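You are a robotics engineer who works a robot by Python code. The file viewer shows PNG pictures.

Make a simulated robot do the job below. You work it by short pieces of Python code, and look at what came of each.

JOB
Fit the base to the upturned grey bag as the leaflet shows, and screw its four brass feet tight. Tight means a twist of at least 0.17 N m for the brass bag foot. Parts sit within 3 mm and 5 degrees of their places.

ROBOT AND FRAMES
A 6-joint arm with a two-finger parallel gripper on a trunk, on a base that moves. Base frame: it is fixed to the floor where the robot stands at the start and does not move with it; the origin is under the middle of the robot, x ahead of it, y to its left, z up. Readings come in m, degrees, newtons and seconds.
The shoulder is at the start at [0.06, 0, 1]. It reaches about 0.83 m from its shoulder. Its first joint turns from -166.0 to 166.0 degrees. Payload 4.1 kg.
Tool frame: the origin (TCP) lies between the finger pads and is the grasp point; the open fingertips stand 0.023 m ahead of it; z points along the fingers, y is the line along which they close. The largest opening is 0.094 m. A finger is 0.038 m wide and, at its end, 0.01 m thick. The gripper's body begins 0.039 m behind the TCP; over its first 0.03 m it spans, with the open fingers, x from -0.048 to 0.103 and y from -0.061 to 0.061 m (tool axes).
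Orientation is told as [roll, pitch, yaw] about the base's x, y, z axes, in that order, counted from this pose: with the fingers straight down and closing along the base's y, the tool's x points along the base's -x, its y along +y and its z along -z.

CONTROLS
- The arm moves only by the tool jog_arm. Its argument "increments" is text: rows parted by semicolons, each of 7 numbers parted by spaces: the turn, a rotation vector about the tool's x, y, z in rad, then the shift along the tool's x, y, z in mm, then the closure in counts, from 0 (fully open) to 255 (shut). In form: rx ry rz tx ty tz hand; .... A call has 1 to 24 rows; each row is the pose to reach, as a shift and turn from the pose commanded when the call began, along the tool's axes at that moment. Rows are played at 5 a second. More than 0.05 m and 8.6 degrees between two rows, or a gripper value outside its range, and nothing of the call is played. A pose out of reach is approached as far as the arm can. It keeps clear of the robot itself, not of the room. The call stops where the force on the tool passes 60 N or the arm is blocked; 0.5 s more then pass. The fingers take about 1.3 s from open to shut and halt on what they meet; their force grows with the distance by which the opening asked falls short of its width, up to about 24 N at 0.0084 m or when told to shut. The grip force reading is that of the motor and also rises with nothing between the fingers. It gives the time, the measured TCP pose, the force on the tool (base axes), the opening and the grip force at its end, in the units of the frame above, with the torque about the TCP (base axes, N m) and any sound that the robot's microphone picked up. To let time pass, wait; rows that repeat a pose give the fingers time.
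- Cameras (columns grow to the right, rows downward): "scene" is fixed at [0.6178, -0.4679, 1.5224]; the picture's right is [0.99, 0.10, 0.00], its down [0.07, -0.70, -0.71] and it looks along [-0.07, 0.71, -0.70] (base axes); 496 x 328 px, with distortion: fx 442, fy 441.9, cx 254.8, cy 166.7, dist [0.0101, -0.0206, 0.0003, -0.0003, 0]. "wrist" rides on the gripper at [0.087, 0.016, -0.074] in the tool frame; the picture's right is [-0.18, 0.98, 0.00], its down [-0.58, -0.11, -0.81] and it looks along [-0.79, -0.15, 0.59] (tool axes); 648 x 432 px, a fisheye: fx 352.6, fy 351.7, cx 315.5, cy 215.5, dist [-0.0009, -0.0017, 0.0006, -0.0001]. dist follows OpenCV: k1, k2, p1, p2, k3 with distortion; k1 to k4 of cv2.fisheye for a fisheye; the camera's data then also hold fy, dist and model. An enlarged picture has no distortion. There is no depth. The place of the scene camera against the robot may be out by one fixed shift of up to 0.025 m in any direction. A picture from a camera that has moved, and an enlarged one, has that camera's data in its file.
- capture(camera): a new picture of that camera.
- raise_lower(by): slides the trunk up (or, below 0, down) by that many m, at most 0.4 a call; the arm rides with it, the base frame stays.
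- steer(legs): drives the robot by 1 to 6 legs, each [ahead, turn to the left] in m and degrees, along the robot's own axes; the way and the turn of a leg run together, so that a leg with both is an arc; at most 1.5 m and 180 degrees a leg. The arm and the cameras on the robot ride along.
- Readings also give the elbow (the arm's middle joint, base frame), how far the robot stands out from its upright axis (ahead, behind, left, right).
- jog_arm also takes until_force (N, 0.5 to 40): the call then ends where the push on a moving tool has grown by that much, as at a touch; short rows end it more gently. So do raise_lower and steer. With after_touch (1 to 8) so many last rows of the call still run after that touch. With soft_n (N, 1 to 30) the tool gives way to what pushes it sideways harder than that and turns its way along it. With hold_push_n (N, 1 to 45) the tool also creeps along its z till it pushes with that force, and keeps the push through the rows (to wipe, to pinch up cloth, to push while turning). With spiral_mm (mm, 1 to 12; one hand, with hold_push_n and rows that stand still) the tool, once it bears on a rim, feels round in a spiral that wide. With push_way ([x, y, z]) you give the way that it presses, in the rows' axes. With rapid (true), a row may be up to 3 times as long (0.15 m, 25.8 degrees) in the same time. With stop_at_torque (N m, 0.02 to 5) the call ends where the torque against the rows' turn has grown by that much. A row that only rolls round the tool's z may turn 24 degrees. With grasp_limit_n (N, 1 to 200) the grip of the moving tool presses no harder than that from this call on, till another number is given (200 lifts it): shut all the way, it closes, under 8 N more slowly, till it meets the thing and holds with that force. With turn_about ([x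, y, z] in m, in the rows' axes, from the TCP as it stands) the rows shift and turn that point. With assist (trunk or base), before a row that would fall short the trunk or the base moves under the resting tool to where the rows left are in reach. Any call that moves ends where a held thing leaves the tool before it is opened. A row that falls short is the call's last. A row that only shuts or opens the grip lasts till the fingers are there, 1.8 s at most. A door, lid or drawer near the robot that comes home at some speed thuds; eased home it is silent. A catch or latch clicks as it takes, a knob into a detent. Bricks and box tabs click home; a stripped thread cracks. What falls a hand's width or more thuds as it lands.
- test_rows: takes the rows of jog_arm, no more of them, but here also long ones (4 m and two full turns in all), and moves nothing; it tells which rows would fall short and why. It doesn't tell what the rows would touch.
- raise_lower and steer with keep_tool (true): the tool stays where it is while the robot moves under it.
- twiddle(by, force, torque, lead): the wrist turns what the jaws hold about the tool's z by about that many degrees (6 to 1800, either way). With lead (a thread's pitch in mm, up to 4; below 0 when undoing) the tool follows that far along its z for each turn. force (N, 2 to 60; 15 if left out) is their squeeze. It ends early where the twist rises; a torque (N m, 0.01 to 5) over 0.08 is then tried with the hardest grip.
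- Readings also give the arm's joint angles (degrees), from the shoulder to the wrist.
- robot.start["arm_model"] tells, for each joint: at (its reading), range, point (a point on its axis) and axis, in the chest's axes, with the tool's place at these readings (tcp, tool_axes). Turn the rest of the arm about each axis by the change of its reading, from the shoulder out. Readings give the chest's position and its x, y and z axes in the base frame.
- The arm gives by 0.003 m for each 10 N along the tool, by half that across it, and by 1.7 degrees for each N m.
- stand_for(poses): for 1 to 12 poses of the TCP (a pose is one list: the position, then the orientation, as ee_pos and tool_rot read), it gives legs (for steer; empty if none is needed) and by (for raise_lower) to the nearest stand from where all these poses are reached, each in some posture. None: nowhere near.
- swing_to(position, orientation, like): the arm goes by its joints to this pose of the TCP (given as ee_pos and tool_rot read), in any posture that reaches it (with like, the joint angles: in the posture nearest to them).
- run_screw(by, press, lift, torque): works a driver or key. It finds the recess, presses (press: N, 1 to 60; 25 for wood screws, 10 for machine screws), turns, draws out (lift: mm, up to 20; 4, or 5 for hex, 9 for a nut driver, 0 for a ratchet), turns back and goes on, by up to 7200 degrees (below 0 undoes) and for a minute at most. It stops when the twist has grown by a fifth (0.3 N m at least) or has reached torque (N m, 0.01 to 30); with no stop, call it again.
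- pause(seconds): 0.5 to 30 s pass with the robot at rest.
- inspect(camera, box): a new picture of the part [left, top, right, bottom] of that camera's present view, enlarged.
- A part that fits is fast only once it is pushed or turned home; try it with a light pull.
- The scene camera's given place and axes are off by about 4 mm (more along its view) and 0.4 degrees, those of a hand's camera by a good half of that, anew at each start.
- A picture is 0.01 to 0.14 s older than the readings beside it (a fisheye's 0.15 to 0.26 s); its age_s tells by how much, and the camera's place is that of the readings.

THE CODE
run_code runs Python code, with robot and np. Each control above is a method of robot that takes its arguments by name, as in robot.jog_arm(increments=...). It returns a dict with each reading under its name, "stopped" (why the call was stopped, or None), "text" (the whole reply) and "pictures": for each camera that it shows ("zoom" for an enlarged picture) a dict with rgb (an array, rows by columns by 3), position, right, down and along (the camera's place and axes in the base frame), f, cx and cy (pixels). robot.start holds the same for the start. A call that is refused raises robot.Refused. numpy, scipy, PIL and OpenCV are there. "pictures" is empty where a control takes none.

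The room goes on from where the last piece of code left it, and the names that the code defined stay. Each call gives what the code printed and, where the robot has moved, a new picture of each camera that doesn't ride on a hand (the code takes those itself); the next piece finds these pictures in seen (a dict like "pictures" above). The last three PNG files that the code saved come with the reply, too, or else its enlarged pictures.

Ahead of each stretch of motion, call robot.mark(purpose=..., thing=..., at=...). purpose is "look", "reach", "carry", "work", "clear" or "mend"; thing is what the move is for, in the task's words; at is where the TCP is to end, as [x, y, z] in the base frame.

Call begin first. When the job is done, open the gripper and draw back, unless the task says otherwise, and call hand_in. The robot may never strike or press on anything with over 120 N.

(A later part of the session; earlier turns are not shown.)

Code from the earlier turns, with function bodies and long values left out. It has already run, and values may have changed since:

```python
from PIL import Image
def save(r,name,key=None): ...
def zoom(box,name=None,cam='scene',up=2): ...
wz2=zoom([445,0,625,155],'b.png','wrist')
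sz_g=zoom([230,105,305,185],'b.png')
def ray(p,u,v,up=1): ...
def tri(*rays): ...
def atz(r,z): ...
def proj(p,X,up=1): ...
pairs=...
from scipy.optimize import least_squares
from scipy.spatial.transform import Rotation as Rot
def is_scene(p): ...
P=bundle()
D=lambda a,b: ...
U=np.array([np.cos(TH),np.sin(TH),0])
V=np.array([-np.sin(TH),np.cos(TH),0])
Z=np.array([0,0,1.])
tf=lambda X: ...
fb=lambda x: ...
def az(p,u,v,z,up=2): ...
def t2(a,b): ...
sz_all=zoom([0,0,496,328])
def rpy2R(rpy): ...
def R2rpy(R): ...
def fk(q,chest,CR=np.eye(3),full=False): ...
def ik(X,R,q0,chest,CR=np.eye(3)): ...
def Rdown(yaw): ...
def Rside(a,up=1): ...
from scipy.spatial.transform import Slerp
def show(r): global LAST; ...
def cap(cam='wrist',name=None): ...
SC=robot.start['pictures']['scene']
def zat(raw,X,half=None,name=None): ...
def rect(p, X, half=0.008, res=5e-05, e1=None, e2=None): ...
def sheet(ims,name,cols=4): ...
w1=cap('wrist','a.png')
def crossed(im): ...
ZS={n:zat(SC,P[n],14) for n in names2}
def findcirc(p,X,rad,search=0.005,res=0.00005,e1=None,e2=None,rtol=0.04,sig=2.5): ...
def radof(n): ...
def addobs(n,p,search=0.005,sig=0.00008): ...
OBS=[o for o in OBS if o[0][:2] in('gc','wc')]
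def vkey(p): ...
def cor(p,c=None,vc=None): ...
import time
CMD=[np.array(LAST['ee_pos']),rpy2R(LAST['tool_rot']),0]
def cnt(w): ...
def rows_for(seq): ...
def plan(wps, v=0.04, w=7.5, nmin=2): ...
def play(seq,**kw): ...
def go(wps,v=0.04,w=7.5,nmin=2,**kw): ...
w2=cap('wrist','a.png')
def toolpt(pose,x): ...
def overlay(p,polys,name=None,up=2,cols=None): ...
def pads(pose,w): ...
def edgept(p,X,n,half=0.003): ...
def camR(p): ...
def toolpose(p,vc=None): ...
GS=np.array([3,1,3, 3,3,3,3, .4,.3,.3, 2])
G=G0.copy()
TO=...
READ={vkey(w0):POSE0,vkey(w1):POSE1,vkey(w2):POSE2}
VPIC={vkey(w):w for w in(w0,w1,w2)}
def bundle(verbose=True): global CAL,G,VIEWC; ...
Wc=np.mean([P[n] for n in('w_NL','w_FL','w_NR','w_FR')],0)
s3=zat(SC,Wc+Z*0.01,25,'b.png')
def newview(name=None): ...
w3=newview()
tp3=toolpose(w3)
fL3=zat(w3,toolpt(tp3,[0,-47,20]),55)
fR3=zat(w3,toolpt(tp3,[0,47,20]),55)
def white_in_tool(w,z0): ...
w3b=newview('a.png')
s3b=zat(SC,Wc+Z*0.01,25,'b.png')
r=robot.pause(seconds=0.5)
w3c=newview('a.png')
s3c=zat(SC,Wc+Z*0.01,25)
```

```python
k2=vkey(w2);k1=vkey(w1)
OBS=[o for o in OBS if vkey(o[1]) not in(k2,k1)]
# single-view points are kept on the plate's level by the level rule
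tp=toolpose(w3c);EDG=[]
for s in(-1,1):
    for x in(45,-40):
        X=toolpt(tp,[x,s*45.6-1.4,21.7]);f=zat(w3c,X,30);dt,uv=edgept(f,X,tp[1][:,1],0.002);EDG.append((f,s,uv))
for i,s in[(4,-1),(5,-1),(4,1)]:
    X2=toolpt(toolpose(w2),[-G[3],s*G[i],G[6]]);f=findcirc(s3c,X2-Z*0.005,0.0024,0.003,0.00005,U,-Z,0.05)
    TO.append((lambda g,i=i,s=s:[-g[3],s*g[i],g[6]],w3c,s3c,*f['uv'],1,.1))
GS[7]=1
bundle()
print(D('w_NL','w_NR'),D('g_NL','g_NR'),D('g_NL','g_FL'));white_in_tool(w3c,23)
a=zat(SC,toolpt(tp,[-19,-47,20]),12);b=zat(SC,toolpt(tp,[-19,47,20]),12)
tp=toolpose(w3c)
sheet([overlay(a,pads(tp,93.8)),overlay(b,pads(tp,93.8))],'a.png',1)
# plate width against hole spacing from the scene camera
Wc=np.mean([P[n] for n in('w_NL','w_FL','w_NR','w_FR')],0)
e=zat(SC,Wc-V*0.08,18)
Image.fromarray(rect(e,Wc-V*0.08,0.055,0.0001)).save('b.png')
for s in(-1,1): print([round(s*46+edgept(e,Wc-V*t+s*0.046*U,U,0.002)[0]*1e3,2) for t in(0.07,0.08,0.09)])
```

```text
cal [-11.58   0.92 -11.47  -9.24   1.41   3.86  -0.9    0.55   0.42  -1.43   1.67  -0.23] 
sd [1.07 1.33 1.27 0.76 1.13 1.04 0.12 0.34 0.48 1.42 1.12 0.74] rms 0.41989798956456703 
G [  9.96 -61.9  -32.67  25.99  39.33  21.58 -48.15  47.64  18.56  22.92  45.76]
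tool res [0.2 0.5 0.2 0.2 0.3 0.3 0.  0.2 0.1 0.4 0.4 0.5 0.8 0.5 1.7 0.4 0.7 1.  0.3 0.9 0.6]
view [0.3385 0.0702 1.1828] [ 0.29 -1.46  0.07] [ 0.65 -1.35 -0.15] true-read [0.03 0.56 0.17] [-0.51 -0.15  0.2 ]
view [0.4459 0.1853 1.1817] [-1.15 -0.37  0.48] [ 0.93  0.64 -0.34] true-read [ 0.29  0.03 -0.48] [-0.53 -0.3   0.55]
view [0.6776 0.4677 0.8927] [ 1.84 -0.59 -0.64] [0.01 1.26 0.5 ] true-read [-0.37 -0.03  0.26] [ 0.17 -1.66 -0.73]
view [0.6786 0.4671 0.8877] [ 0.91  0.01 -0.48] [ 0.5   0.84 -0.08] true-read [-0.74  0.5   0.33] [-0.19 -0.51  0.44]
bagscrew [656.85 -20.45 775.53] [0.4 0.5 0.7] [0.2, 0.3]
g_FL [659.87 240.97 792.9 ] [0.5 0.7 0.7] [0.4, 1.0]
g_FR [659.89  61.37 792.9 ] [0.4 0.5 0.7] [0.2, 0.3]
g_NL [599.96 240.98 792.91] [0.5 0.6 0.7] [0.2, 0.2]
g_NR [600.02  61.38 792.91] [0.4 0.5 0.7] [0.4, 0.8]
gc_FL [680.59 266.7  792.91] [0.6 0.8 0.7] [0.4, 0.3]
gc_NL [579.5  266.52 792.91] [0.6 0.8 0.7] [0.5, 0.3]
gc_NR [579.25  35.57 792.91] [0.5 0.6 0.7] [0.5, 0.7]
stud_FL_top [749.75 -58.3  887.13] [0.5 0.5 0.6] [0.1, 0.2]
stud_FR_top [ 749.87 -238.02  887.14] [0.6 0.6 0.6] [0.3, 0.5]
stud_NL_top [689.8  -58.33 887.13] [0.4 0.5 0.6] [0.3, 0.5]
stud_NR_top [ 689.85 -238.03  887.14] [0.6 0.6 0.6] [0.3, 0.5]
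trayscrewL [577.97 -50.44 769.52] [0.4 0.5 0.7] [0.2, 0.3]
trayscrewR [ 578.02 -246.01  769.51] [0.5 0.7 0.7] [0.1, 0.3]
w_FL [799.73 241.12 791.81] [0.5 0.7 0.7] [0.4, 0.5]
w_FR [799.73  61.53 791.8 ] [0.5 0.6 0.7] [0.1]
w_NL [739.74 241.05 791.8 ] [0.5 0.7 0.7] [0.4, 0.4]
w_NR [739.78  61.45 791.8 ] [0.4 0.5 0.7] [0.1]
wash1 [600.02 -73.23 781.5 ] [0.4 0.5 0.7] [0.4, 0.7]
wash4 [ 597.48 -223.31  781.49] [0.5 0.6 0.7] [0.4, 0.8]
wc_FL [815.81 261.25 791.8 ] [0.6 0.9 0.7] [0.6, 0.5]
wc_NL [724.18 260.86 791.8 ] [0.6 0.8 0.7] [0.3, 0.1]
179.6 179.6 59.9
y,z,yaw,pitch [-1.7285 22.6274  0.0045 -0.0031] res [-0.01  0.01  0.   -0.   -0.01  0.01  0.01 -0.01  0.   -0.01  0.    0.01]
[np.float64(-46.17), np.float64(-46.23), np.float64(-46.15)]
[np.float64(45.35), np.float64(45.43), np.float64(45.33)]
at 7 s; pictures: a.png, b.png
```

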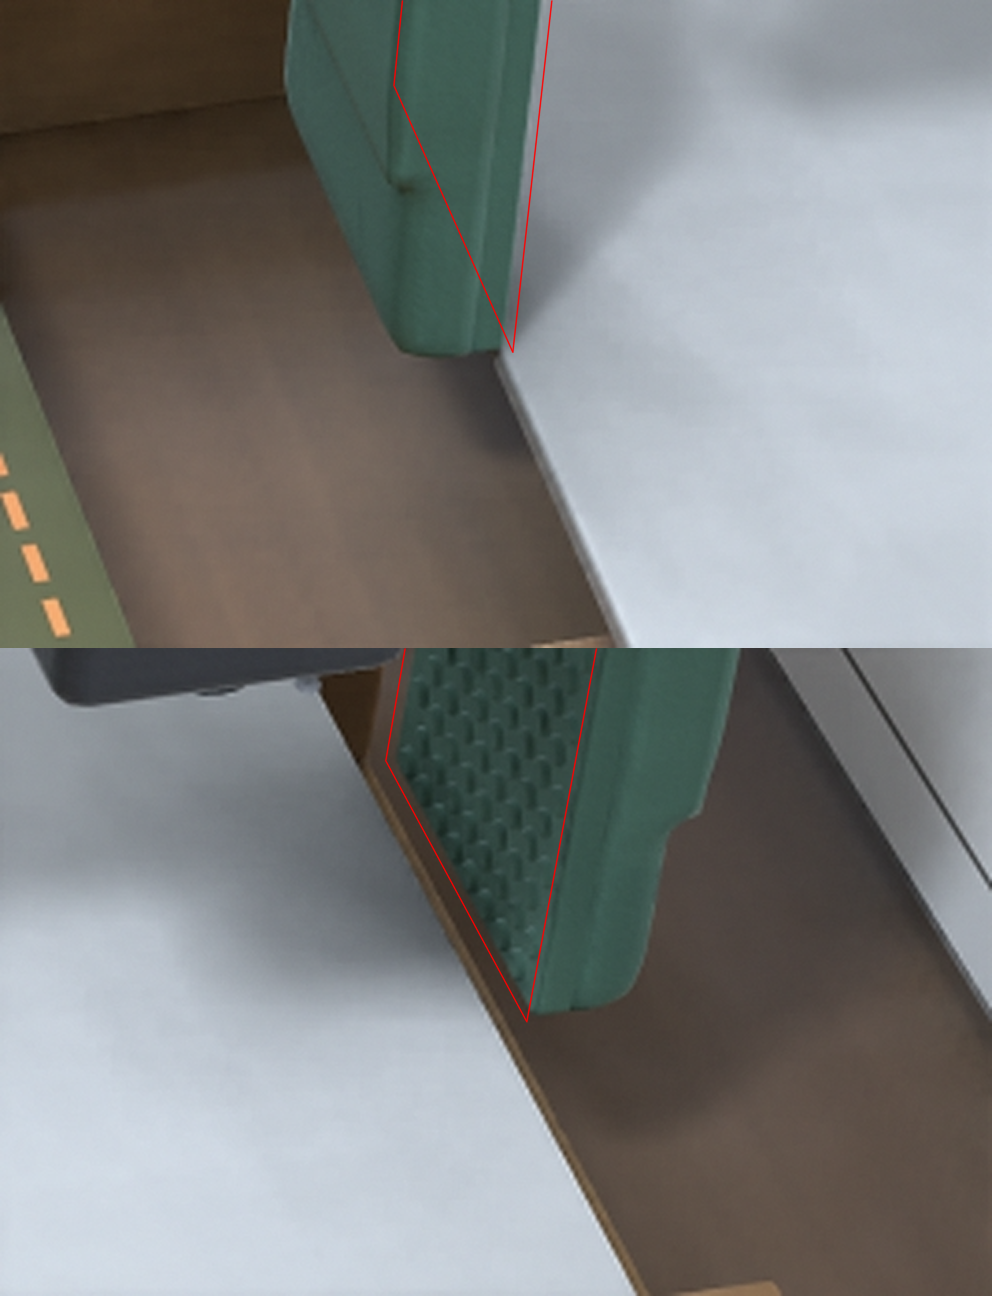

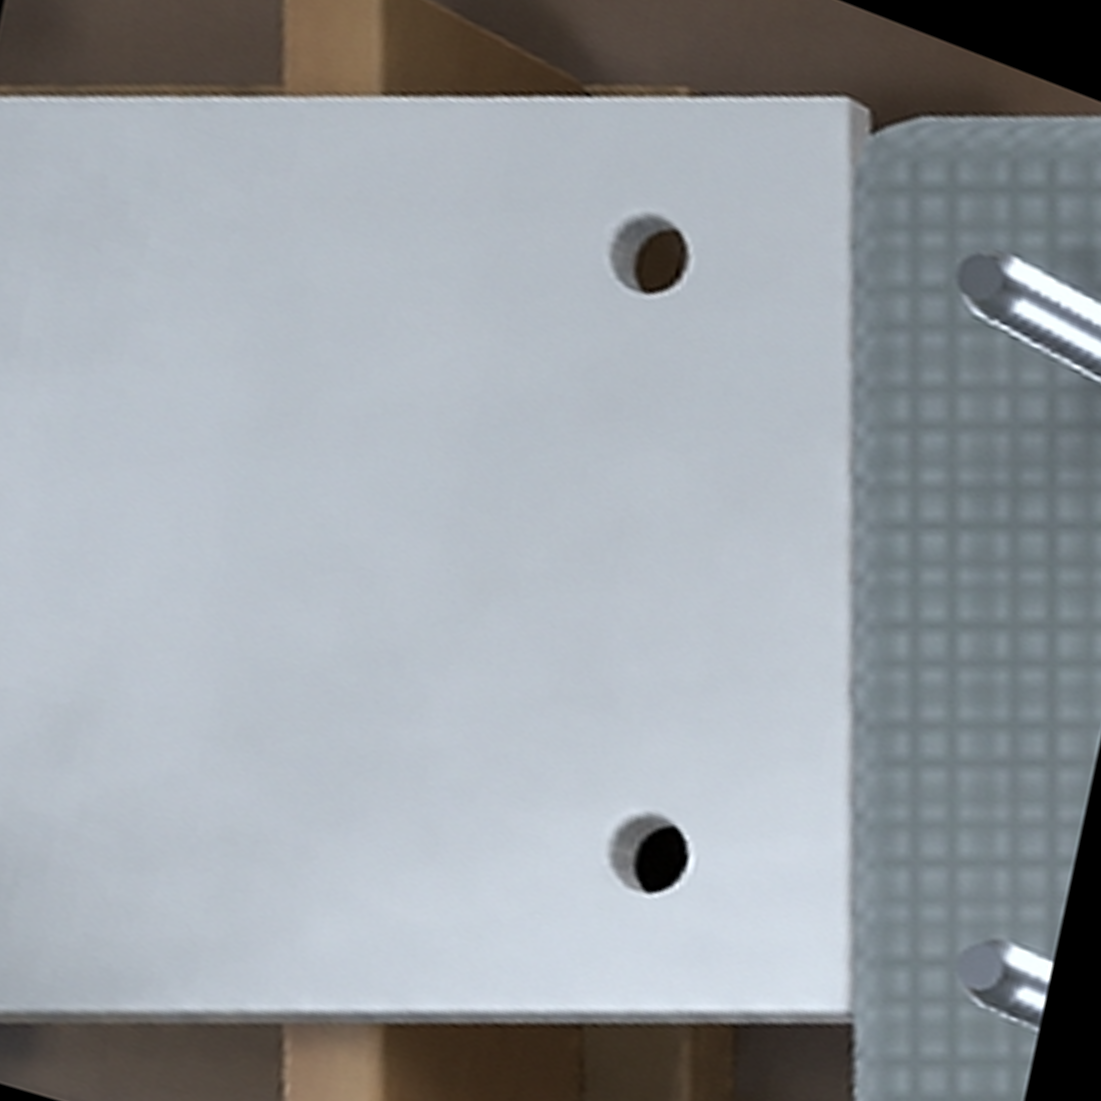

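```python
CMD[1]=Rdown(-90);CMD[0]=fb([0.7712,0.1558,0.8148])
OFF=np.zeros(3)
def play(seq,**kw):
    global OFF
    for i in range(0,len(seq),24):
        part=seq[i:i+24];r=robot.jog_arm(increments=rows_for(part),**kw)
        err=np.array(r['ee_pos'])-part[-1][0]
        if r['stopped'] or np.linalg.norm(err)>0.005:
            show(r);print([l for l in r['text'].split('\n') if l.split(':')[0] not in robot.start])
            pr=[tuple(CMD)]+part;best=None;x=np.array(r['ee_pos'])-OFF;Rr=rpy2R(r['tool_rot'])
            for a,b in zip(pr,part):
                sl=Slerp([0,1],Rot.from_matrix([a[1],b[1]]))
                for t in np.linspace(0,1,51):
                    X=a[0]+(b[0]-a[0])*t;R=sl(t).as_matrix();d=np.linalg.norm(X-x)**2+(0.05*Rot.from_matrix(R.T@Rr).magnitude())**2
                    if best is None or d<best[0]: best=(d,X,R,b[2])
            CMD[:]=list(best[1:]);print('   cmd now',tf(CMD[0])*1e3);return r
        CMD[:]=list(part[-1])
    OFF=err
    show(r);print('   read-cmd',(tf(err)*1e3).round(2),np.degrees(tf(Rot.from_matrix(rpy2R(r['tool_rot'])@CMD[1].T).as_rotvec())).round(2),[l for l in r['text'].split('\n') if l.split(':')[0] not in robot.start])
    return r
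def go(wps,v=0.04,w=7.5,nmin=2,settle=0,**kw):
    seq=plan(wps,v,w,nmin);return play(seq+seq[-1:]*settle,**kw)
robot.mark(purpose='reach',thing='white base stiffener',at=list(CMD[0]-U*0.0015-Z*0.005))
c=CMD[0].copy()
r=play([(c+Z*0.0015,CMD[1],0),(c+Z*0.0015-U*0.0016,CMD[1],0),(c+Z*0.001-U*0.0016,CMD[1],0)])
w4=newview();white_in_tool(w4,24)
```

```text
t 7.7 stop None | uvz [769.7 155.  814.5] rot [-0.3, -0.2, -72.4] F [-0.   0.5  0. ] M [-0.04 -0.02  0.01] w 0.0938 gf 0.1 q [-18.0, 59.5, 0.0, 60.2, -0.1, 60.6, 107.1]
   read-cmd [ 0.08 -0.8  -1.3 ] [-0.2   0.3   0.21] ["joints allow a turn about the tool's z of: [60.0, -280.0]"]
y,z,yaw,pitch [ 0.0902 23.8356  0.0045 -0.0036] res [ 0.01  0.   -0.01 -0.   -0.01  0.01  0.    0.01 -0.01 -0.    0.01 -0.01]
at 8 s; pictures: scene, 117_zoom.png, 118_zoom.png, 119_zoom.png
```

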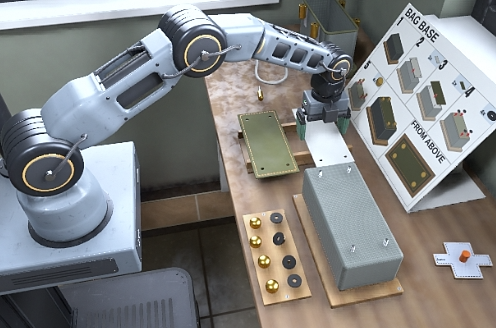

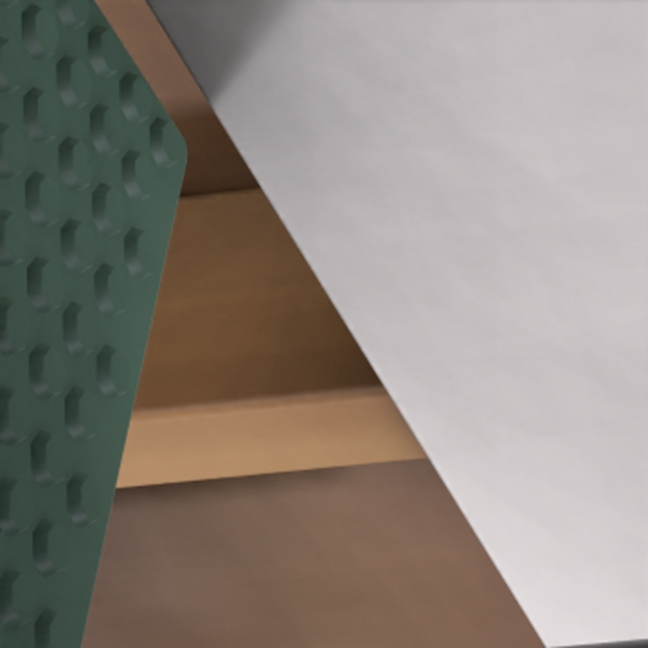

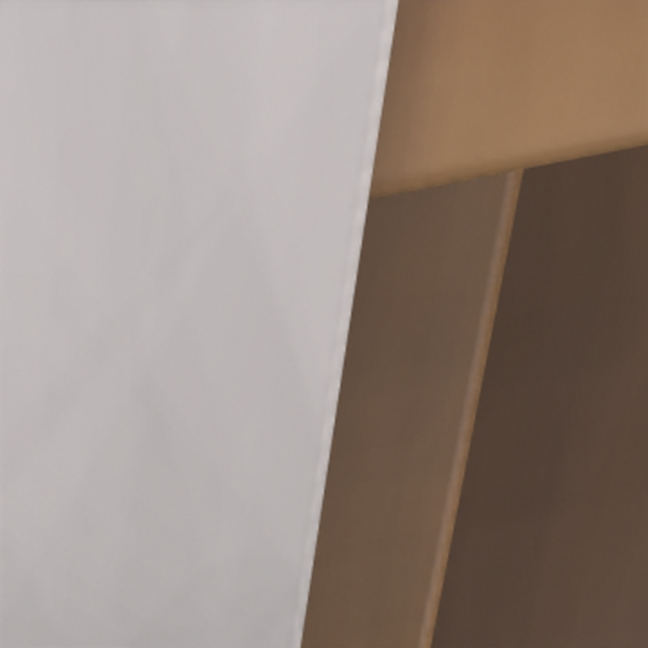

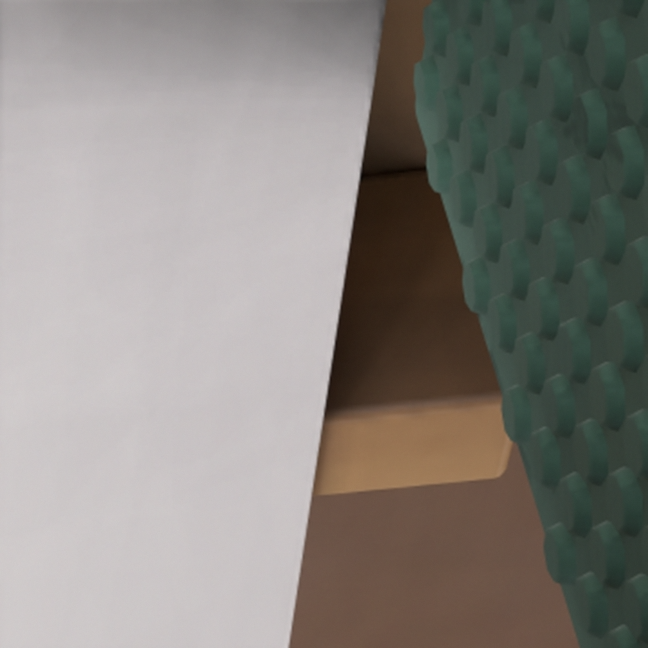

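```python
r=go([(CMD[0]-Z*0.006,None,0)],v=0.004,until_force=3)
if not r['stopped']:
    r=play([(CMD[0],CMD[1],255)],grasp_limit_n=16)
    w5=newview('a.png');white_in_tool(w5,18)
```

```text
t 8.8 stop None | uvz [769.8 155.4 807.9] rot [-0.3, -0.2, -72.4] F [ 0.5  0.8 -0.3] M [ 0.04  0.04 -0.02] w 0.0938 gf 0.0 q [-18.0, 60.1, 0.0, 60.1, -0.1, 60.0, 107.1]
   read-cmd [ 0.2  -0.41 -1.9 ] [-0.2   0.3   0.21] ["joints allow a turn about the tool's z of: [60.0, -280.0]"]
t 9.6 stop None | uvz [770.  155.5 807.8] rot [-0.3, -0.2, -72.4] F [-0.3  0.4  0.5] M [0.03 0.   0.  ] w 0.0914 gf 14.3 q [-18.0, 60.2, 0.0, 60.0, -0.1, 60.0, 107.2]
   read-cmd [ 0.35 -0.25 -2.  ] [-0.2   0.3   0.21] ['mean force: [-0.14, -0.06, -0.09]', "joints allow a turn about the tool's z of: [60.0, -280.0]"]
y,z,yaw,pitch [ 0.1219 17.0654  0.0032 -0.0034] res [ 0.    0.   -0.    0.   -0.   -0.   -0.    0.01 -0.    0.01 -0.   -0.01]
at 10 s; pictures: scene, a.png
```

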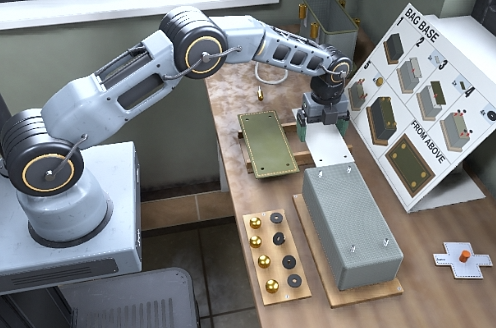

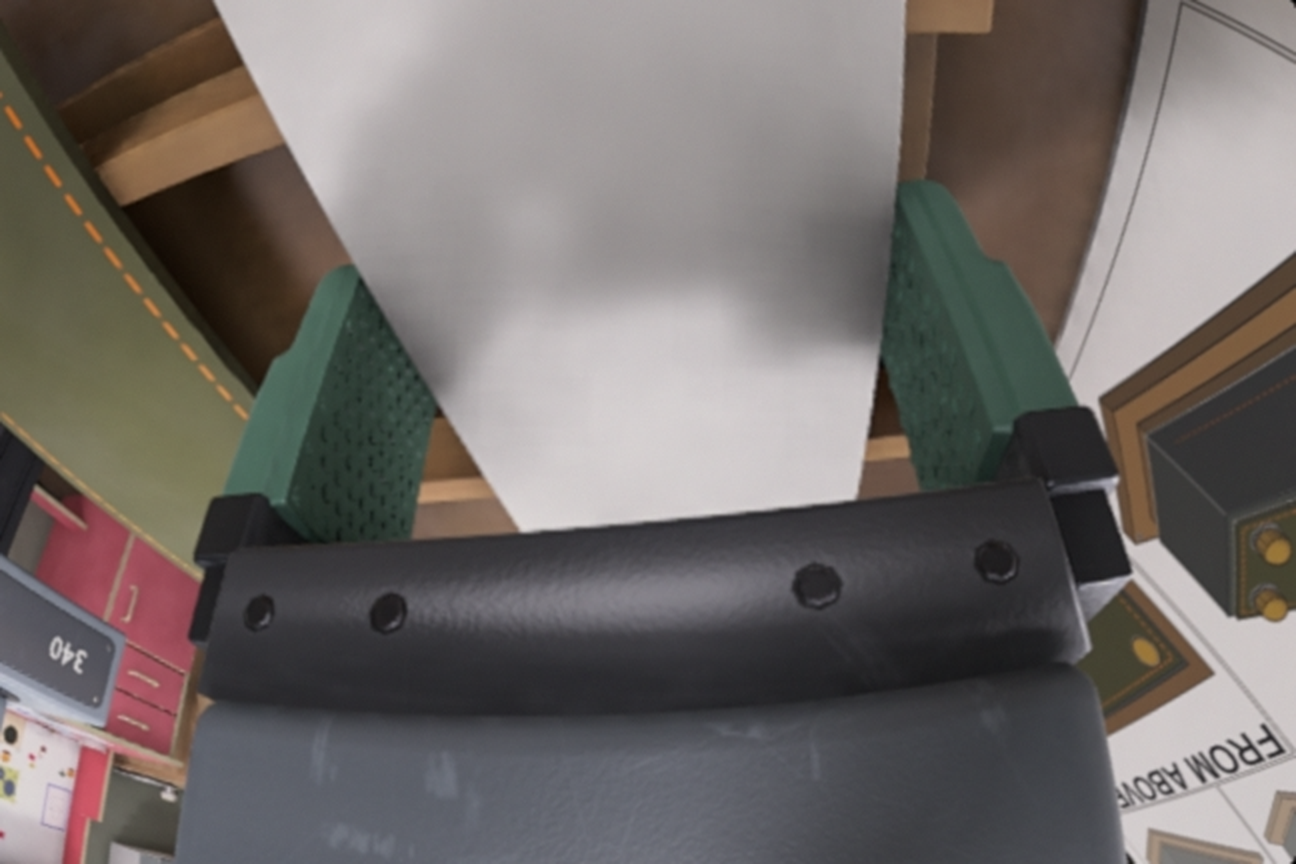

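```python
SN=['NL','FL','NR','FR'];ST={n:P['stud_%s_top'%n] for n in SN};Sc=np.mean(list(ST.values()),0)
Wc=np.mean([P['w_'+n] for n in SN],0)-U*0.0004
c=CMD[0].copy();hold_off=c-Wc;tgt=Sc+Z*0.007+hold_off
robot.mark(purpose='carry',thing='white base stiffener',at=list(tgt-Z*0.016))
r=go([(c+Z*0.02,None,255),(c+Z*0.085-V*0.01,None,255),(c+Z*0.128-V*0.08-U*0.015,Rdown(-90.1),255),(tgt+Z*0.018+V*0.015,Rdown(-90.2),255),(tgt,None,255)],settle=1)
def holes(Pred,rad=0.004,search=0.004,name='a.png'):
    out={};vis=[]
    for n,X in Pred.items():
        f=findcirc(zat(SC,X,14),X,rad,search);out[n]=f;vis.append(f['vis']);print(n,(tf(f['X']-X)*1e3).round(2),round(f['score'],1),round(f['r']*1e3,2))
    sheet(vis,name);return out
H=holes({n:ST[n]+Z*0.007 for n in SN});zoom([295,130,410,262],'b.png')
```

```text
t 12.6 stop None | uvz [ 719.  -145.   911.5] rot [0.0, 0.0, -72.8] F [-0.  -0.1  0. ] M [0.03 0.   0.02] w 0.0912 gf 14.6 q [12.4, 38.5, 0.0, 80.7, -0.1, 60.7, 77.2]
   read-cmd [-1.04 -1.31 -0.63] [0.   0.   0.01] ["joints allow a turn about the tool's z of: [90.0, -250.0]"]
NL [0.55 1.7  0.  ] 8.9 3.84
FL [-1.   -1.05  0.  ] 1.9 3.84
NR [-0.5  1.6  0. ] 10.0 3.84
FR [-0.5  1.3  0. ] 9.5 3.84
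at 13 s; pictures: scene, a.png, b.png
```

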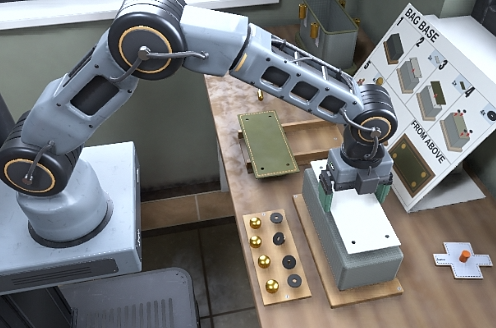

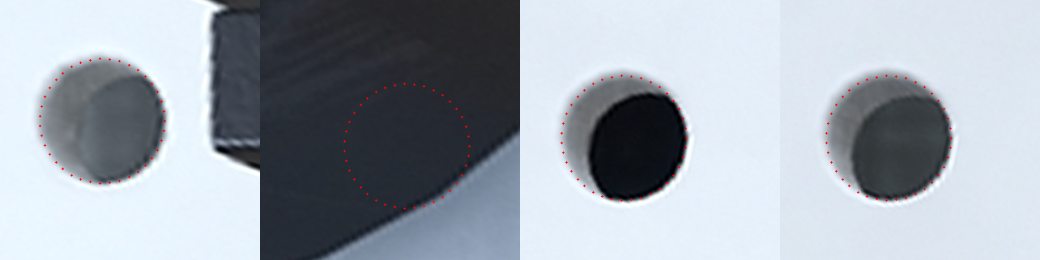

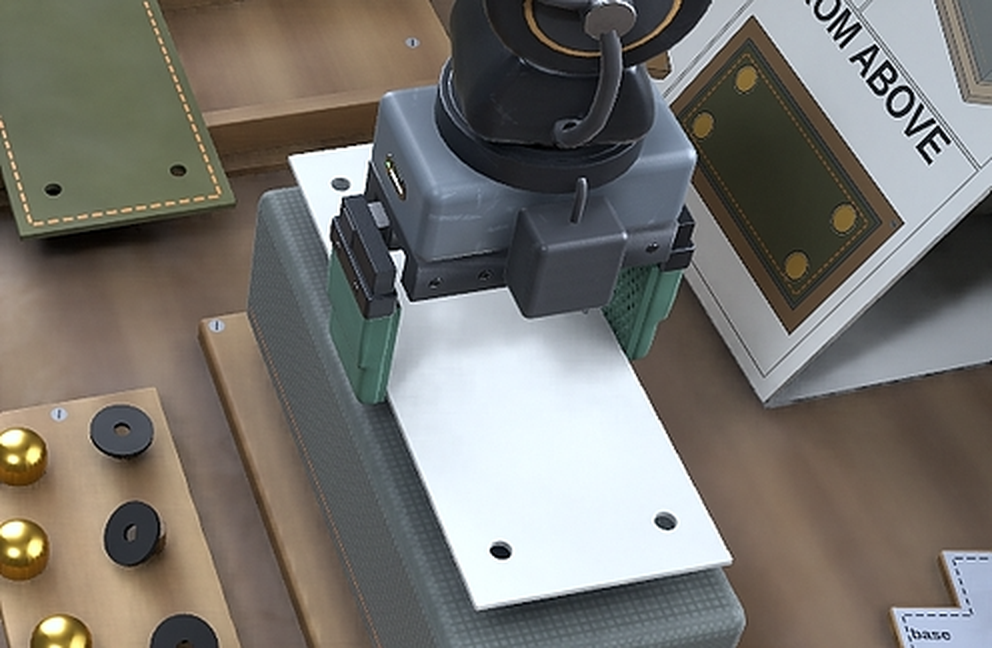

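```python
r=go([(CMD[0]+fb([0.0005,-0.0005,-0.0048]),Rdown(-89.9),255)],v=0.004,until_force=3)
H=holes({n:ST[n]+Z*0.0032 for n in('NL','NR','FR')})
```

```text
t 13.5 stop None | uvz [ 719.8 -143.9  906. ] rot [-0.1, 0.0, -72.8] F [ 0.5 -0.7 -1.3] M [0.02 0.03 0.03] w 0.0912 gf 14.2 q [12.4, 39.2, 0.0, 80.6, -0.1, 60.3, 77.2]
   read-cmd [-0.8   0.22 -1.33] [ 0.    0.1  -0.29] ["joints allow a turn about the tool's z of: [90.0, -250.0]"]
NL [ 1.15 -0.2   0.  ] 8.9 3.84
NR [0.05 0.1  0.  ] 9.7 3.84
FR [-0.1  -0.25  0.  ] 9.6 3.84
at 14 s; pictures: scene, a.png
```

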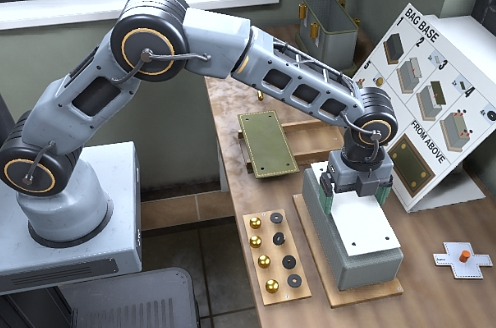

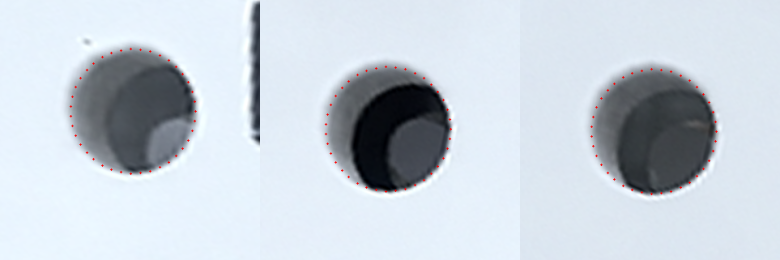

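```python
c=CMD[0].copy()
r=go([(c+fb([-0.0005,0,-0.001]),Rdown(-89.6),255),(c+fb([-0.0005,0,-0.0125]),None,255)],v=0.003,until_force=3)
H=holes({n:ST[n]+Z*(0.0032+r['ee_pos'][2]-0.906) for n in('NL','NR','FR')});zoom([295,150,410,262],'b.png')
```

```text
t 14.9 stop None | uvz [ 720.1 -145.3  894.8] rot [-0.1, -0.1, -72.3] F [-0.7  0.1 -1.1] M [0.03 0.01 0.  ] w 0.0912 gf 14.2 q [12.5, 40.1, 0.0, 81.2, -0.1, 58.8, 76.6]
   read-cmd [ 0.01 -1.14 -0.03] [-0.1   0.1  -0.09] ["joints allow a turn about the tool's z of: [90.0, -240.0]"]
NL [-0.4 -1.6  0. ] 4.5 3.92
NR [ 0. -1.  0.] 5.3 3.96
FR [-0.15 -0.75  0.  ] 4.9 4.0
at 15 s; pictures: scene, a.png, b.png
```

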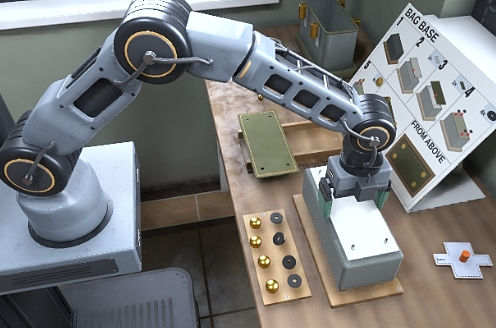

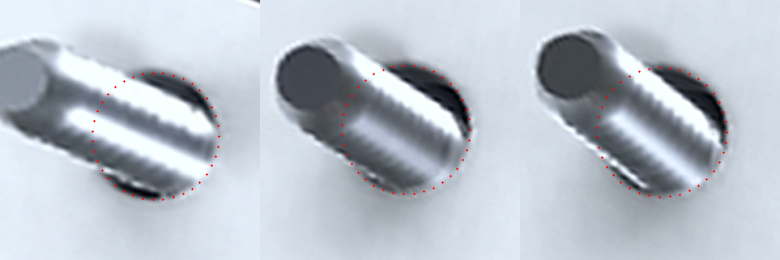

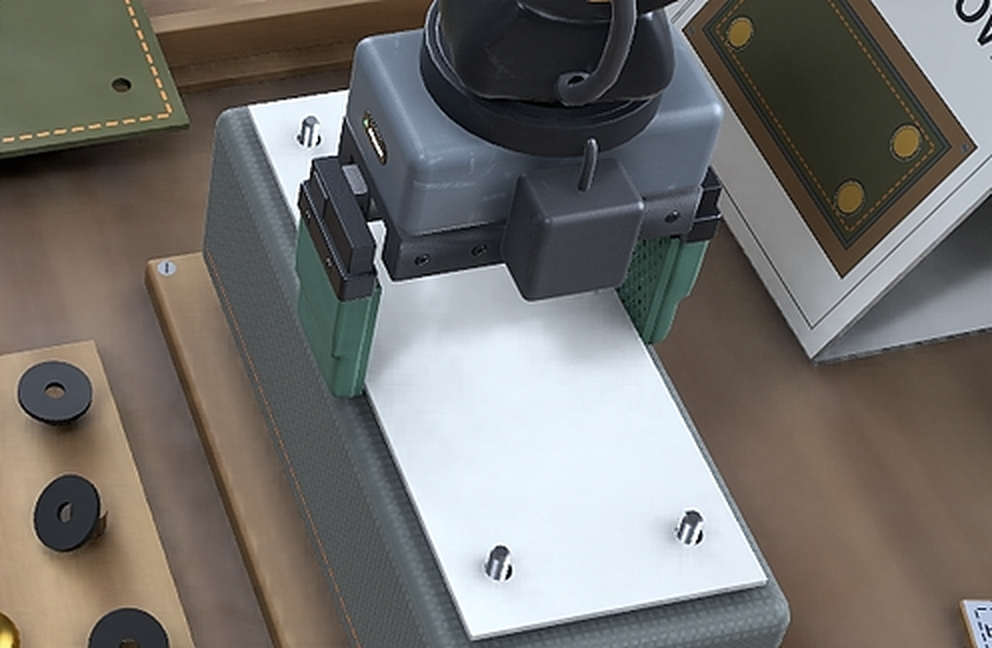

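```python
robot.mark(purpose='clear',thing='white base stiffener',at=list(CMD[0]+Z*0.06))
r=play([(CMD[0],CMD[1],0)])
H=holes({n:ST[n]-Z*0.0137 for n in('NL','NR','FR')});zoom([295,150,410,262],'b.png')
w6=newview();white_in_tool(w6,22)
# geometry for the green plate
print('rail L near',t2((sz_g,256,203),(wz2,800,326)),t2((sz_g,261,222),(wz2,751,350)))
print('rail R near',t2((sz_g,325,444),(wz2,321,555)),t2((sz_g,332,467),(wz2,284,572)))
print('rack base',t2((sz_g,337,545),(wz2,220,560)),t2((sz_g,339,556),(wz2,216,553)))
for zt in(0.760,0.764,0.768): print('table edge',zt,az(sz_g,112,330,zt),az(sz_g,185,640,zt),az(wz2,0,490,zt),az(wz2,800,55,zt))
for k in pairs:
    if k.startswith('foot') or k.endswith('_bot') or k.startswith('tray') or k.startswith('wash'): print(k,t2(*pairs[k]))
tp=toolpose(w6);sh=zat(SC,toolpt(tp,[0,0,-50]),55)
sheet([rect(sh,toolpt(tp,[-26,0,-50]),0.08,0.0002,tp[1][:,1],tp[1][:,2]),rect(sh,toolpt(tp,[-19,0,-50]),0.08,0.0002,tp[1][:,1],tp[1][:,2])],'c.png')
```

```text
t 15.5 stop None | uvz [ 720.1 -145.2  894.8] rot [-0.1, -0.1, -72.3] F [-0.3 -0.2  0.6] M [ 0.02 -0.05  0.01] w 0.0935 gf 0.0 q [12.5, 40.1, 0.0, 81.2, -0.1, 58.8, 76.6]
   read-cmd [ 0.04 -1.04 -0.03] [-0.1   0.1  -0.09] ['mean force: [-0.03, -0.11, -0.68]', "joints allow a turn about the tool's z of: [90.0, -240.0]"]
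NL [0.15 0.05 0.  ] 4.6 3.96
NR [1.05 0.05 0.  ] 4.5 3.92
FR [1.1  0.55 0.  ] 4.2 4.12
y,z,yaw,pitch [ 0.1248 17.0845  0.0027 -0.0032] res [ 0.    0.   -0.    0.   -0.   -0.   -0.    0.01 -0.   -0.    0.01 -0.  ]
rail L near (array([570.7214, 211.1501, 788.2156]), 0.11) (array([570.3443, 200.6063, 789.3313]), 0.02)
rail R near (array([570.8613, 101.3883, 788.6372]), 0.01) (array([570.9341,  91.7928, 788.4341]), 0.14)
rack base (array([569.9575,  81.0137, 767.3878]), 0.16) (array([570.4807,  81.6933, 761.7944]), 0.35)
table edge 0.76 [521.3013 193.5665 760.    ] [521.8127  60.3118 760.    ] [521.8609  24.6999 760.    ] [522.0715 213.7309 760.    ]
table edge 0.764 [520.8629 189.1967 764.    ] [521.3716  56.6518 764.    ] [520.1836  24.1192 764.    ] [520.3922 211.363  764.    ]
table edge 0.768 [520.4244 184.8269 768.    ] [520.9304  52.9919 768.    ] [518.5063  23.5386 768.    ] [518.7129 208.9952 768.    ]
stud_NL_bot (array([690.1167, -57.7885, 870.3946]), 0.05)
stud_FL_bot (array([750.09  , -57.6596, 870.5134]), 0.05)
stud_NR_bot (array([ 690.3005, -238.0709,  870.8068]), 0.09)
stud_FR_bot (array([ 749.8142, -238.07  ,  871.1306]), 0.02)
trayscrewL (array([577.9778, -50.4619, 769.4969]), 0.16)
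trayscrewR (array([ 578.1105, -245.8613,  769.7376]), 0.01)
trayNL (array([533.7954, -43.3876, 767.673 ]), 0.25)
trayFL (array([622.7353, -43.5523, 768.2736]), 0.06)
trayFR (array([ 622.8526, -252.425 ,  768.4357]), 0.03)
wash1 (array([599.9241, -73.1963, 781.1645]), 0.04)
wash2 (array([ 591.3658, -124.0608,  779.1534]), 0.07)
wash3 (array([ 598.2385, -182.3587,  779.931 ]), 0.14)
wash4 (array([ 597.3433, -222.9923,  781.3354]), 0.08)
foot1 (array([554.968 , -72.9663, 774.7178]), 0.01)
foot2 (array([ 545.3409, -119.5066,  774.9807]), 0.16)
foot3 (array([ 552.2107, -168.0182,  774.6059]), 0.08)
foot4 (array([ 554.9822, -222.8674,  774.7633]), 0.12)
at 16 s; pictures: scene, a.png, b.png, c.png
```

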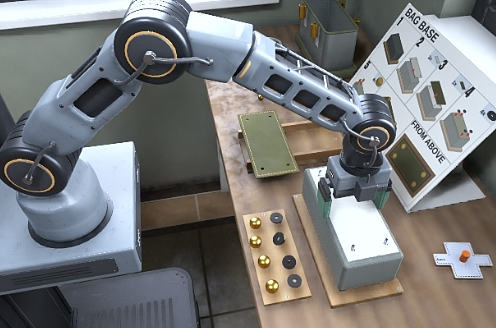

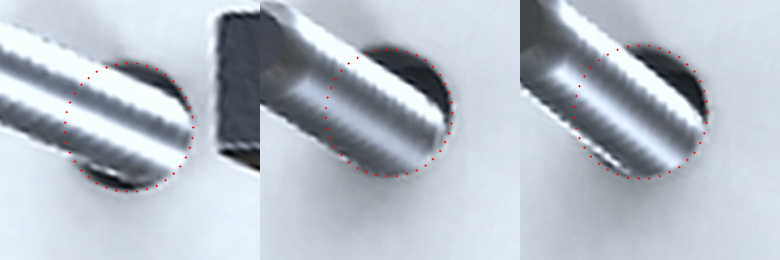

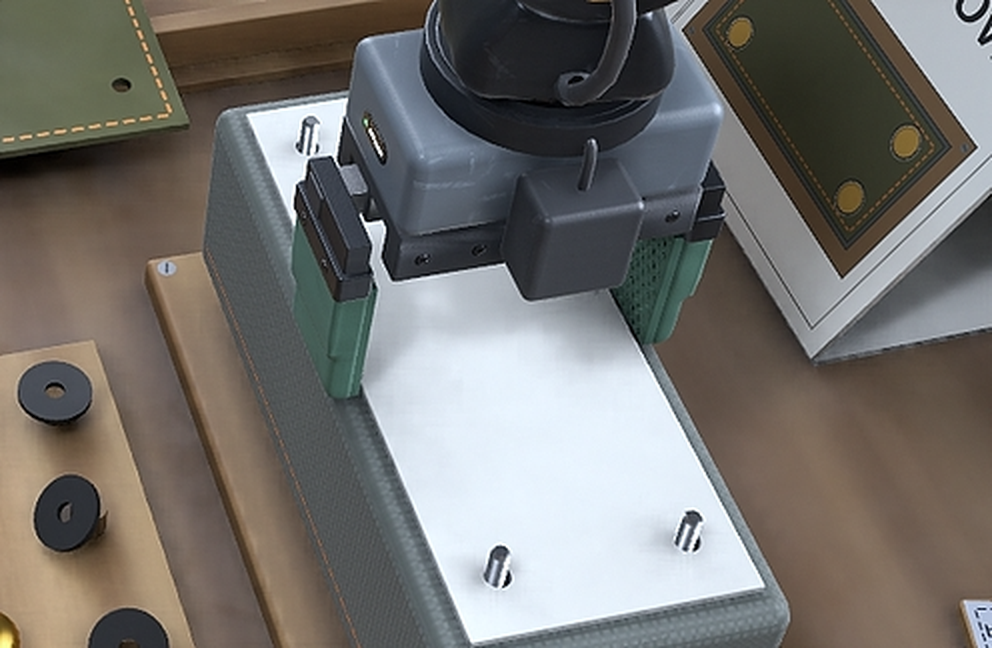

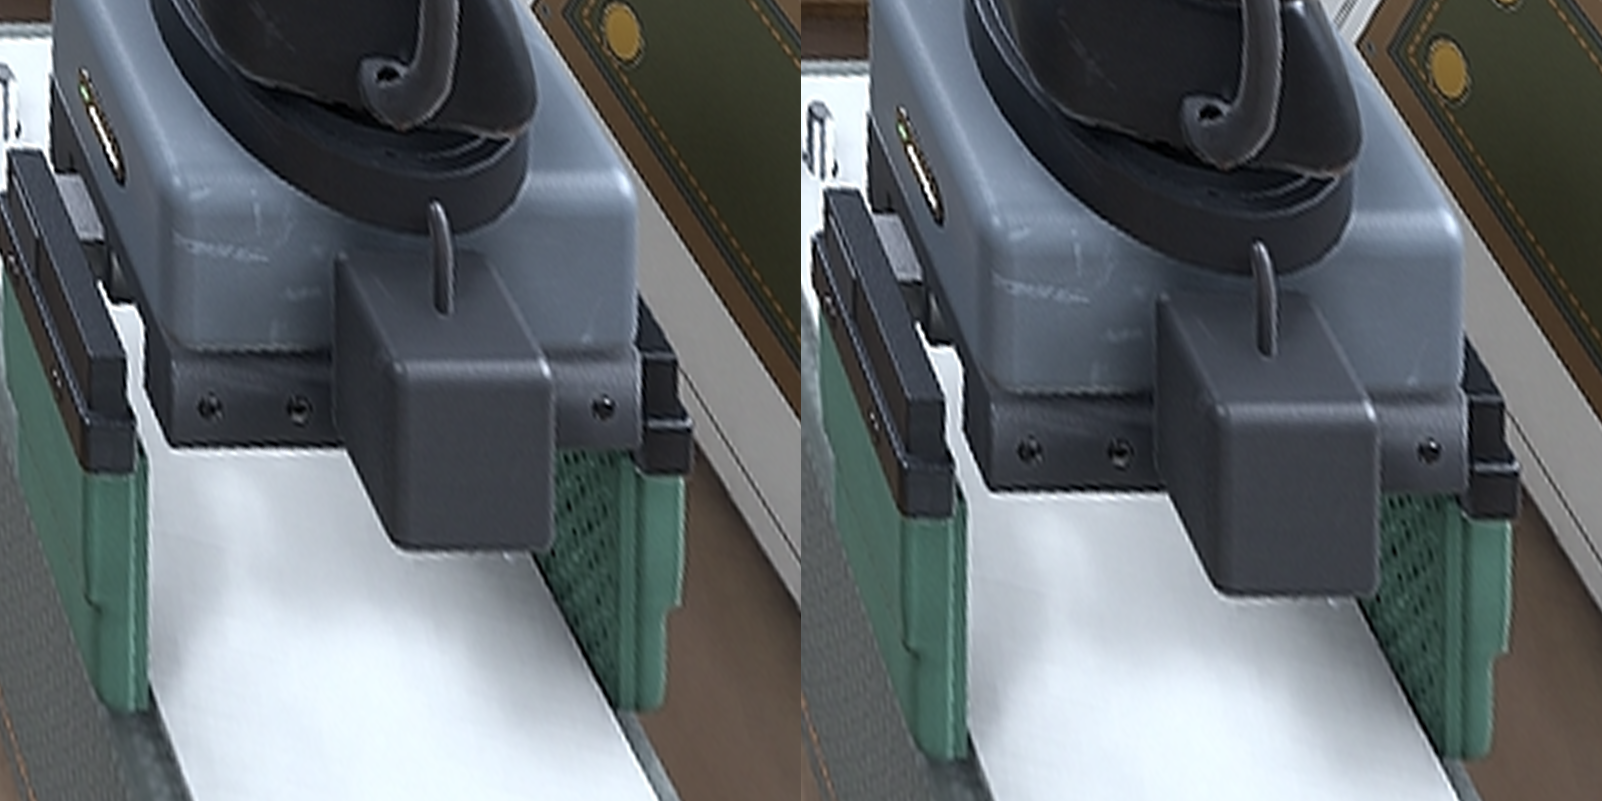

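```python
sz_all2=zoom([0,0,496,328],'a.png')
c0,C0=np.array(robot.start['chest position']),np.array(robot.start['chest axes']).T
c1,C1=np.array(LAST['chest position']),np.array(LAST['chest axes']).T
def inchest(r,c,C): return ((r[0]-c)@C,r[1]@C)
print(tri(inchest(ray(cor(sz_all),182,312,2),c0,C0),inchest(ray(cor(sz_all2),268,284,2),c1,C1)))
for n,X,R,qs in [('pre',[.555,.1512,.86],Rside(12),[-50,20,0,130,40,-60,60]),('pre2',[.555,.1512,.814],Rside(12),[-50,20,0,130,40,-60,60]),('grip',[.579,.1512,.814],Rside(12),[-50,20,0,130,40,-60,60]),('up',[.60,.1412,.93],Rside(8),[-50,20,0,130,40,-60,60]),('mid',[.66,-.02,.93],Rside(6),[0,20,0,130,0,-60,60]),('place',[.664,-.148,.89],Rside(6),[0,20,0,130,0,-60,60])]:
    q,e=ik(fb(X),R,qs,c1,C1);pts=fk(q,c1,C1,True)[2];print('  ',n,q.round(0),round(e,1),tf(pts[5]),tf(pts[3]))
```

```text
(array([ 0.1795,  0.1913, -0.1662]), [0.004195975779721456, 0.004195983316225324])
   pre [-45.  36.   0. 144.  44. -78.  90.] 0.0 [0.3818 0.1512 0.8967] [0.3527 0.1233 1.233 ]
   pre2 [-45.  47.   0. 140.  43. -82.  94.] 0.0 [0.3818 0.1512 0.8507] [0.3813 0.1507 1.1894]
   grip [-41.  47.   0. 136.  40. -80.  92.] 0.0 [0.4058 0.1512 0.8507] [0.3919 0.1394 1.1889]
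   up [-37.  24.   0. 142.  38. -70.  81.] 0.0 [0.4247 0.1412 0.9545] [0.3286 0.0708 1.2716]
   mid [ -1.  26.   0. 140.   1. -70.  90.] 0.0 [ 0.484  -0.02    0.9484] [ 0.3678 -0.0214  1.2666]
   place [ 23.  36.   0. 133. -24. -74.  95.] 0.0 [ 0.488  -0.148   0.9084] [ 0.3956 -0.108   1.2318]
at 16 s; pictures: a.png
```

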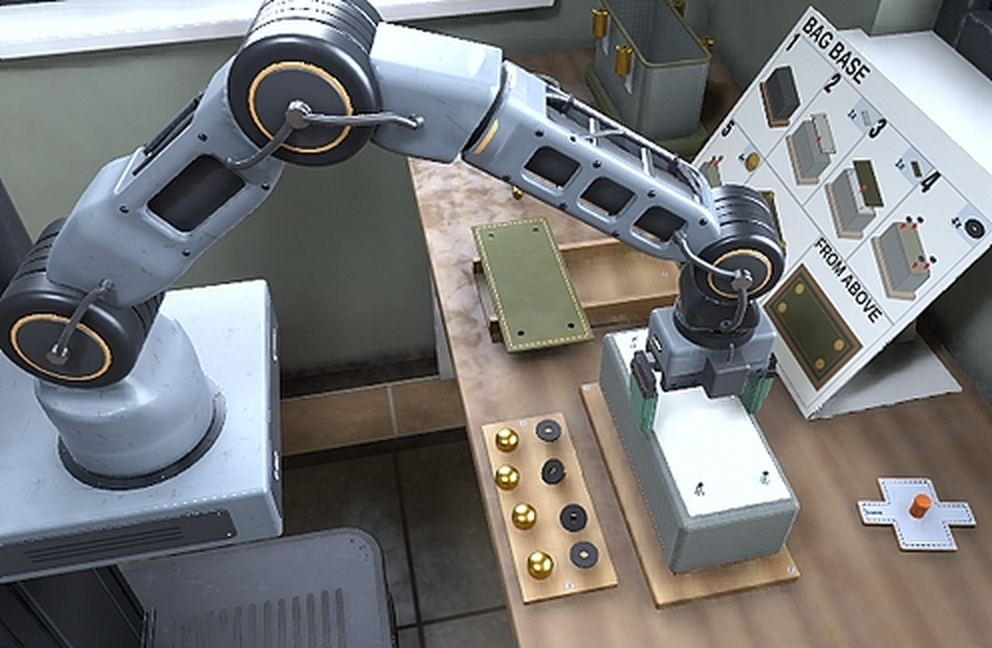

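```python
qn=np.array(LAST['joint angles'])
qa,_=ik(CMD[0]+Z*0.05,CMD[1],qn,c1,C1)
Xpre=fb([.553,.1512,.835]);qb,_=ik(Xpre,Rside(12),[-50,20,0,130,40,-60,60],c1,C1);print(qa,qb)
for t in np.linspace(0,1,13):
    X,R,pts=fk(qa+(qb-qa)*t,c1,C1,True);print(round(t,2),(tf(X)*1e3).round(),'lowtip',(tf(toolpt((X,R),[0,-37,23]))*1e3).round(),'hous',(tf(toolpt((X,R),[0,-47,-41]))*1e3).round(),'cam',(tf(toolpt((X,R),[95,16,-74]))*1e3).round(),'wrist',(tf(pts[5])*1e3).round())
for X in([.553,.1512,.835],[.555,.1512,.814],[.579,.1512,.814],[.60,.14,.90]):
    print(X,robot.test_rows(increments=rows_for([(fb([.72,-.024,1.0]),CMD[1],0),(fb([.72,-.024,1.0]),Rside(12),0),(fb(X),Rside(12),0)]))['text'])
print(robot.stand_for(poses=[list(fb(X))+list(R2rpy(Rside(12))) for X in([.553,.1512,.835],[.555,.1512,.814],[.579,.1512,.814],[.60,.14,.90])])['text'])
```

```text
[12.4084 36.1354  0.     78.9149 -0.0001 64.9477 76.5396] [-44.8213  41.652    0.     141.756   43.7163 -80.4553  92.4109]
0.0 [ 720. -144.  945.] lowtip [ 683. -144.  922.] hous [ 673. -144.  986.] cam [ 735.  -49. 1019.] wrist [ 720. -144. 1122.]
0.08 [739. -93. 913.] lowtip [705. -93. 886.] hous [687. -96. 948.] cam [743.  -0. 991.] wrist [ 718.  -99. 1089.]
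0.17 [749. -43. 885.] lowtip [719. -42. 855.] hous [694. -47. 914.] cam [743.  47. 967.] wrist [ 709.  -55. 1057.]
0.25 [752.   5. 861.] lowtip [725.   6. 827.] hous [694.  -0. 884.] cam [738.  92. 944.] wrist [ 693.  -13. 1027.]
0.33 [747.  47. 841.] lowtip [724.  50. 804.] hous [687.  42. 857.] cam [726. 132. 924.] wrist [671.  26. 999.]
0.42 [736.  83. 824.] lowtip [716.  87. 785.] hous [675.  80. 834.] cam [708. 167. 907.] wrist [644.  61. 974.]
0.5 [719. 112. 811.] lowtip [704. 117. 771.] hous [657. 110. 815.] cam [686. 196. 892.] wrist [612.  91. 950.]
0.58 [698. 133. 802.] lowtip [687. 139. 760.] hous [636. 133. 800.] cam [659. 219. 879.] wrist [577. 116. 930.]
0.67 [673. 147. 797.] lowtip [666. 153. 755.] hous [611. 149. 789.] cam [628. 235. 869.] wrist [538. 135. 912.]
0.75 [645. 155. 798.] lowtip [644. 160. 755.] hous [585. 158. 782.] cam [595. 245. 863.] wrist [499. 148. 897.]
0.83 [616. 157. 804.] lowtip [619. 161. 761.] hous [558. 161. 782.] cam [560. 250. 860.] wrist [458. 155. 885.]
0.92 [585. 155. 817.] lowtip [594. 157. 774.] hous [530. 158. 787.] cam [522. 250. 861.] wrist [418. 156. 877.]
1.0 [553. 151. 835.] lowtip [568. 151. 794.] hous [503. 151. 798.] cam [484. 246. 866.] wrist [380. 151. 872.]
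[0.553, 0.1512, 0.835] every row is in reach
[0.555, 0.1512, 0.814] every row is in reach
[0.579, 0.1512, 0.814] every row is in reach
[0.6, 0.14, 0.9] every row is in reach
legs: []
by: 0.0
at 16 s; pictures: scene
```

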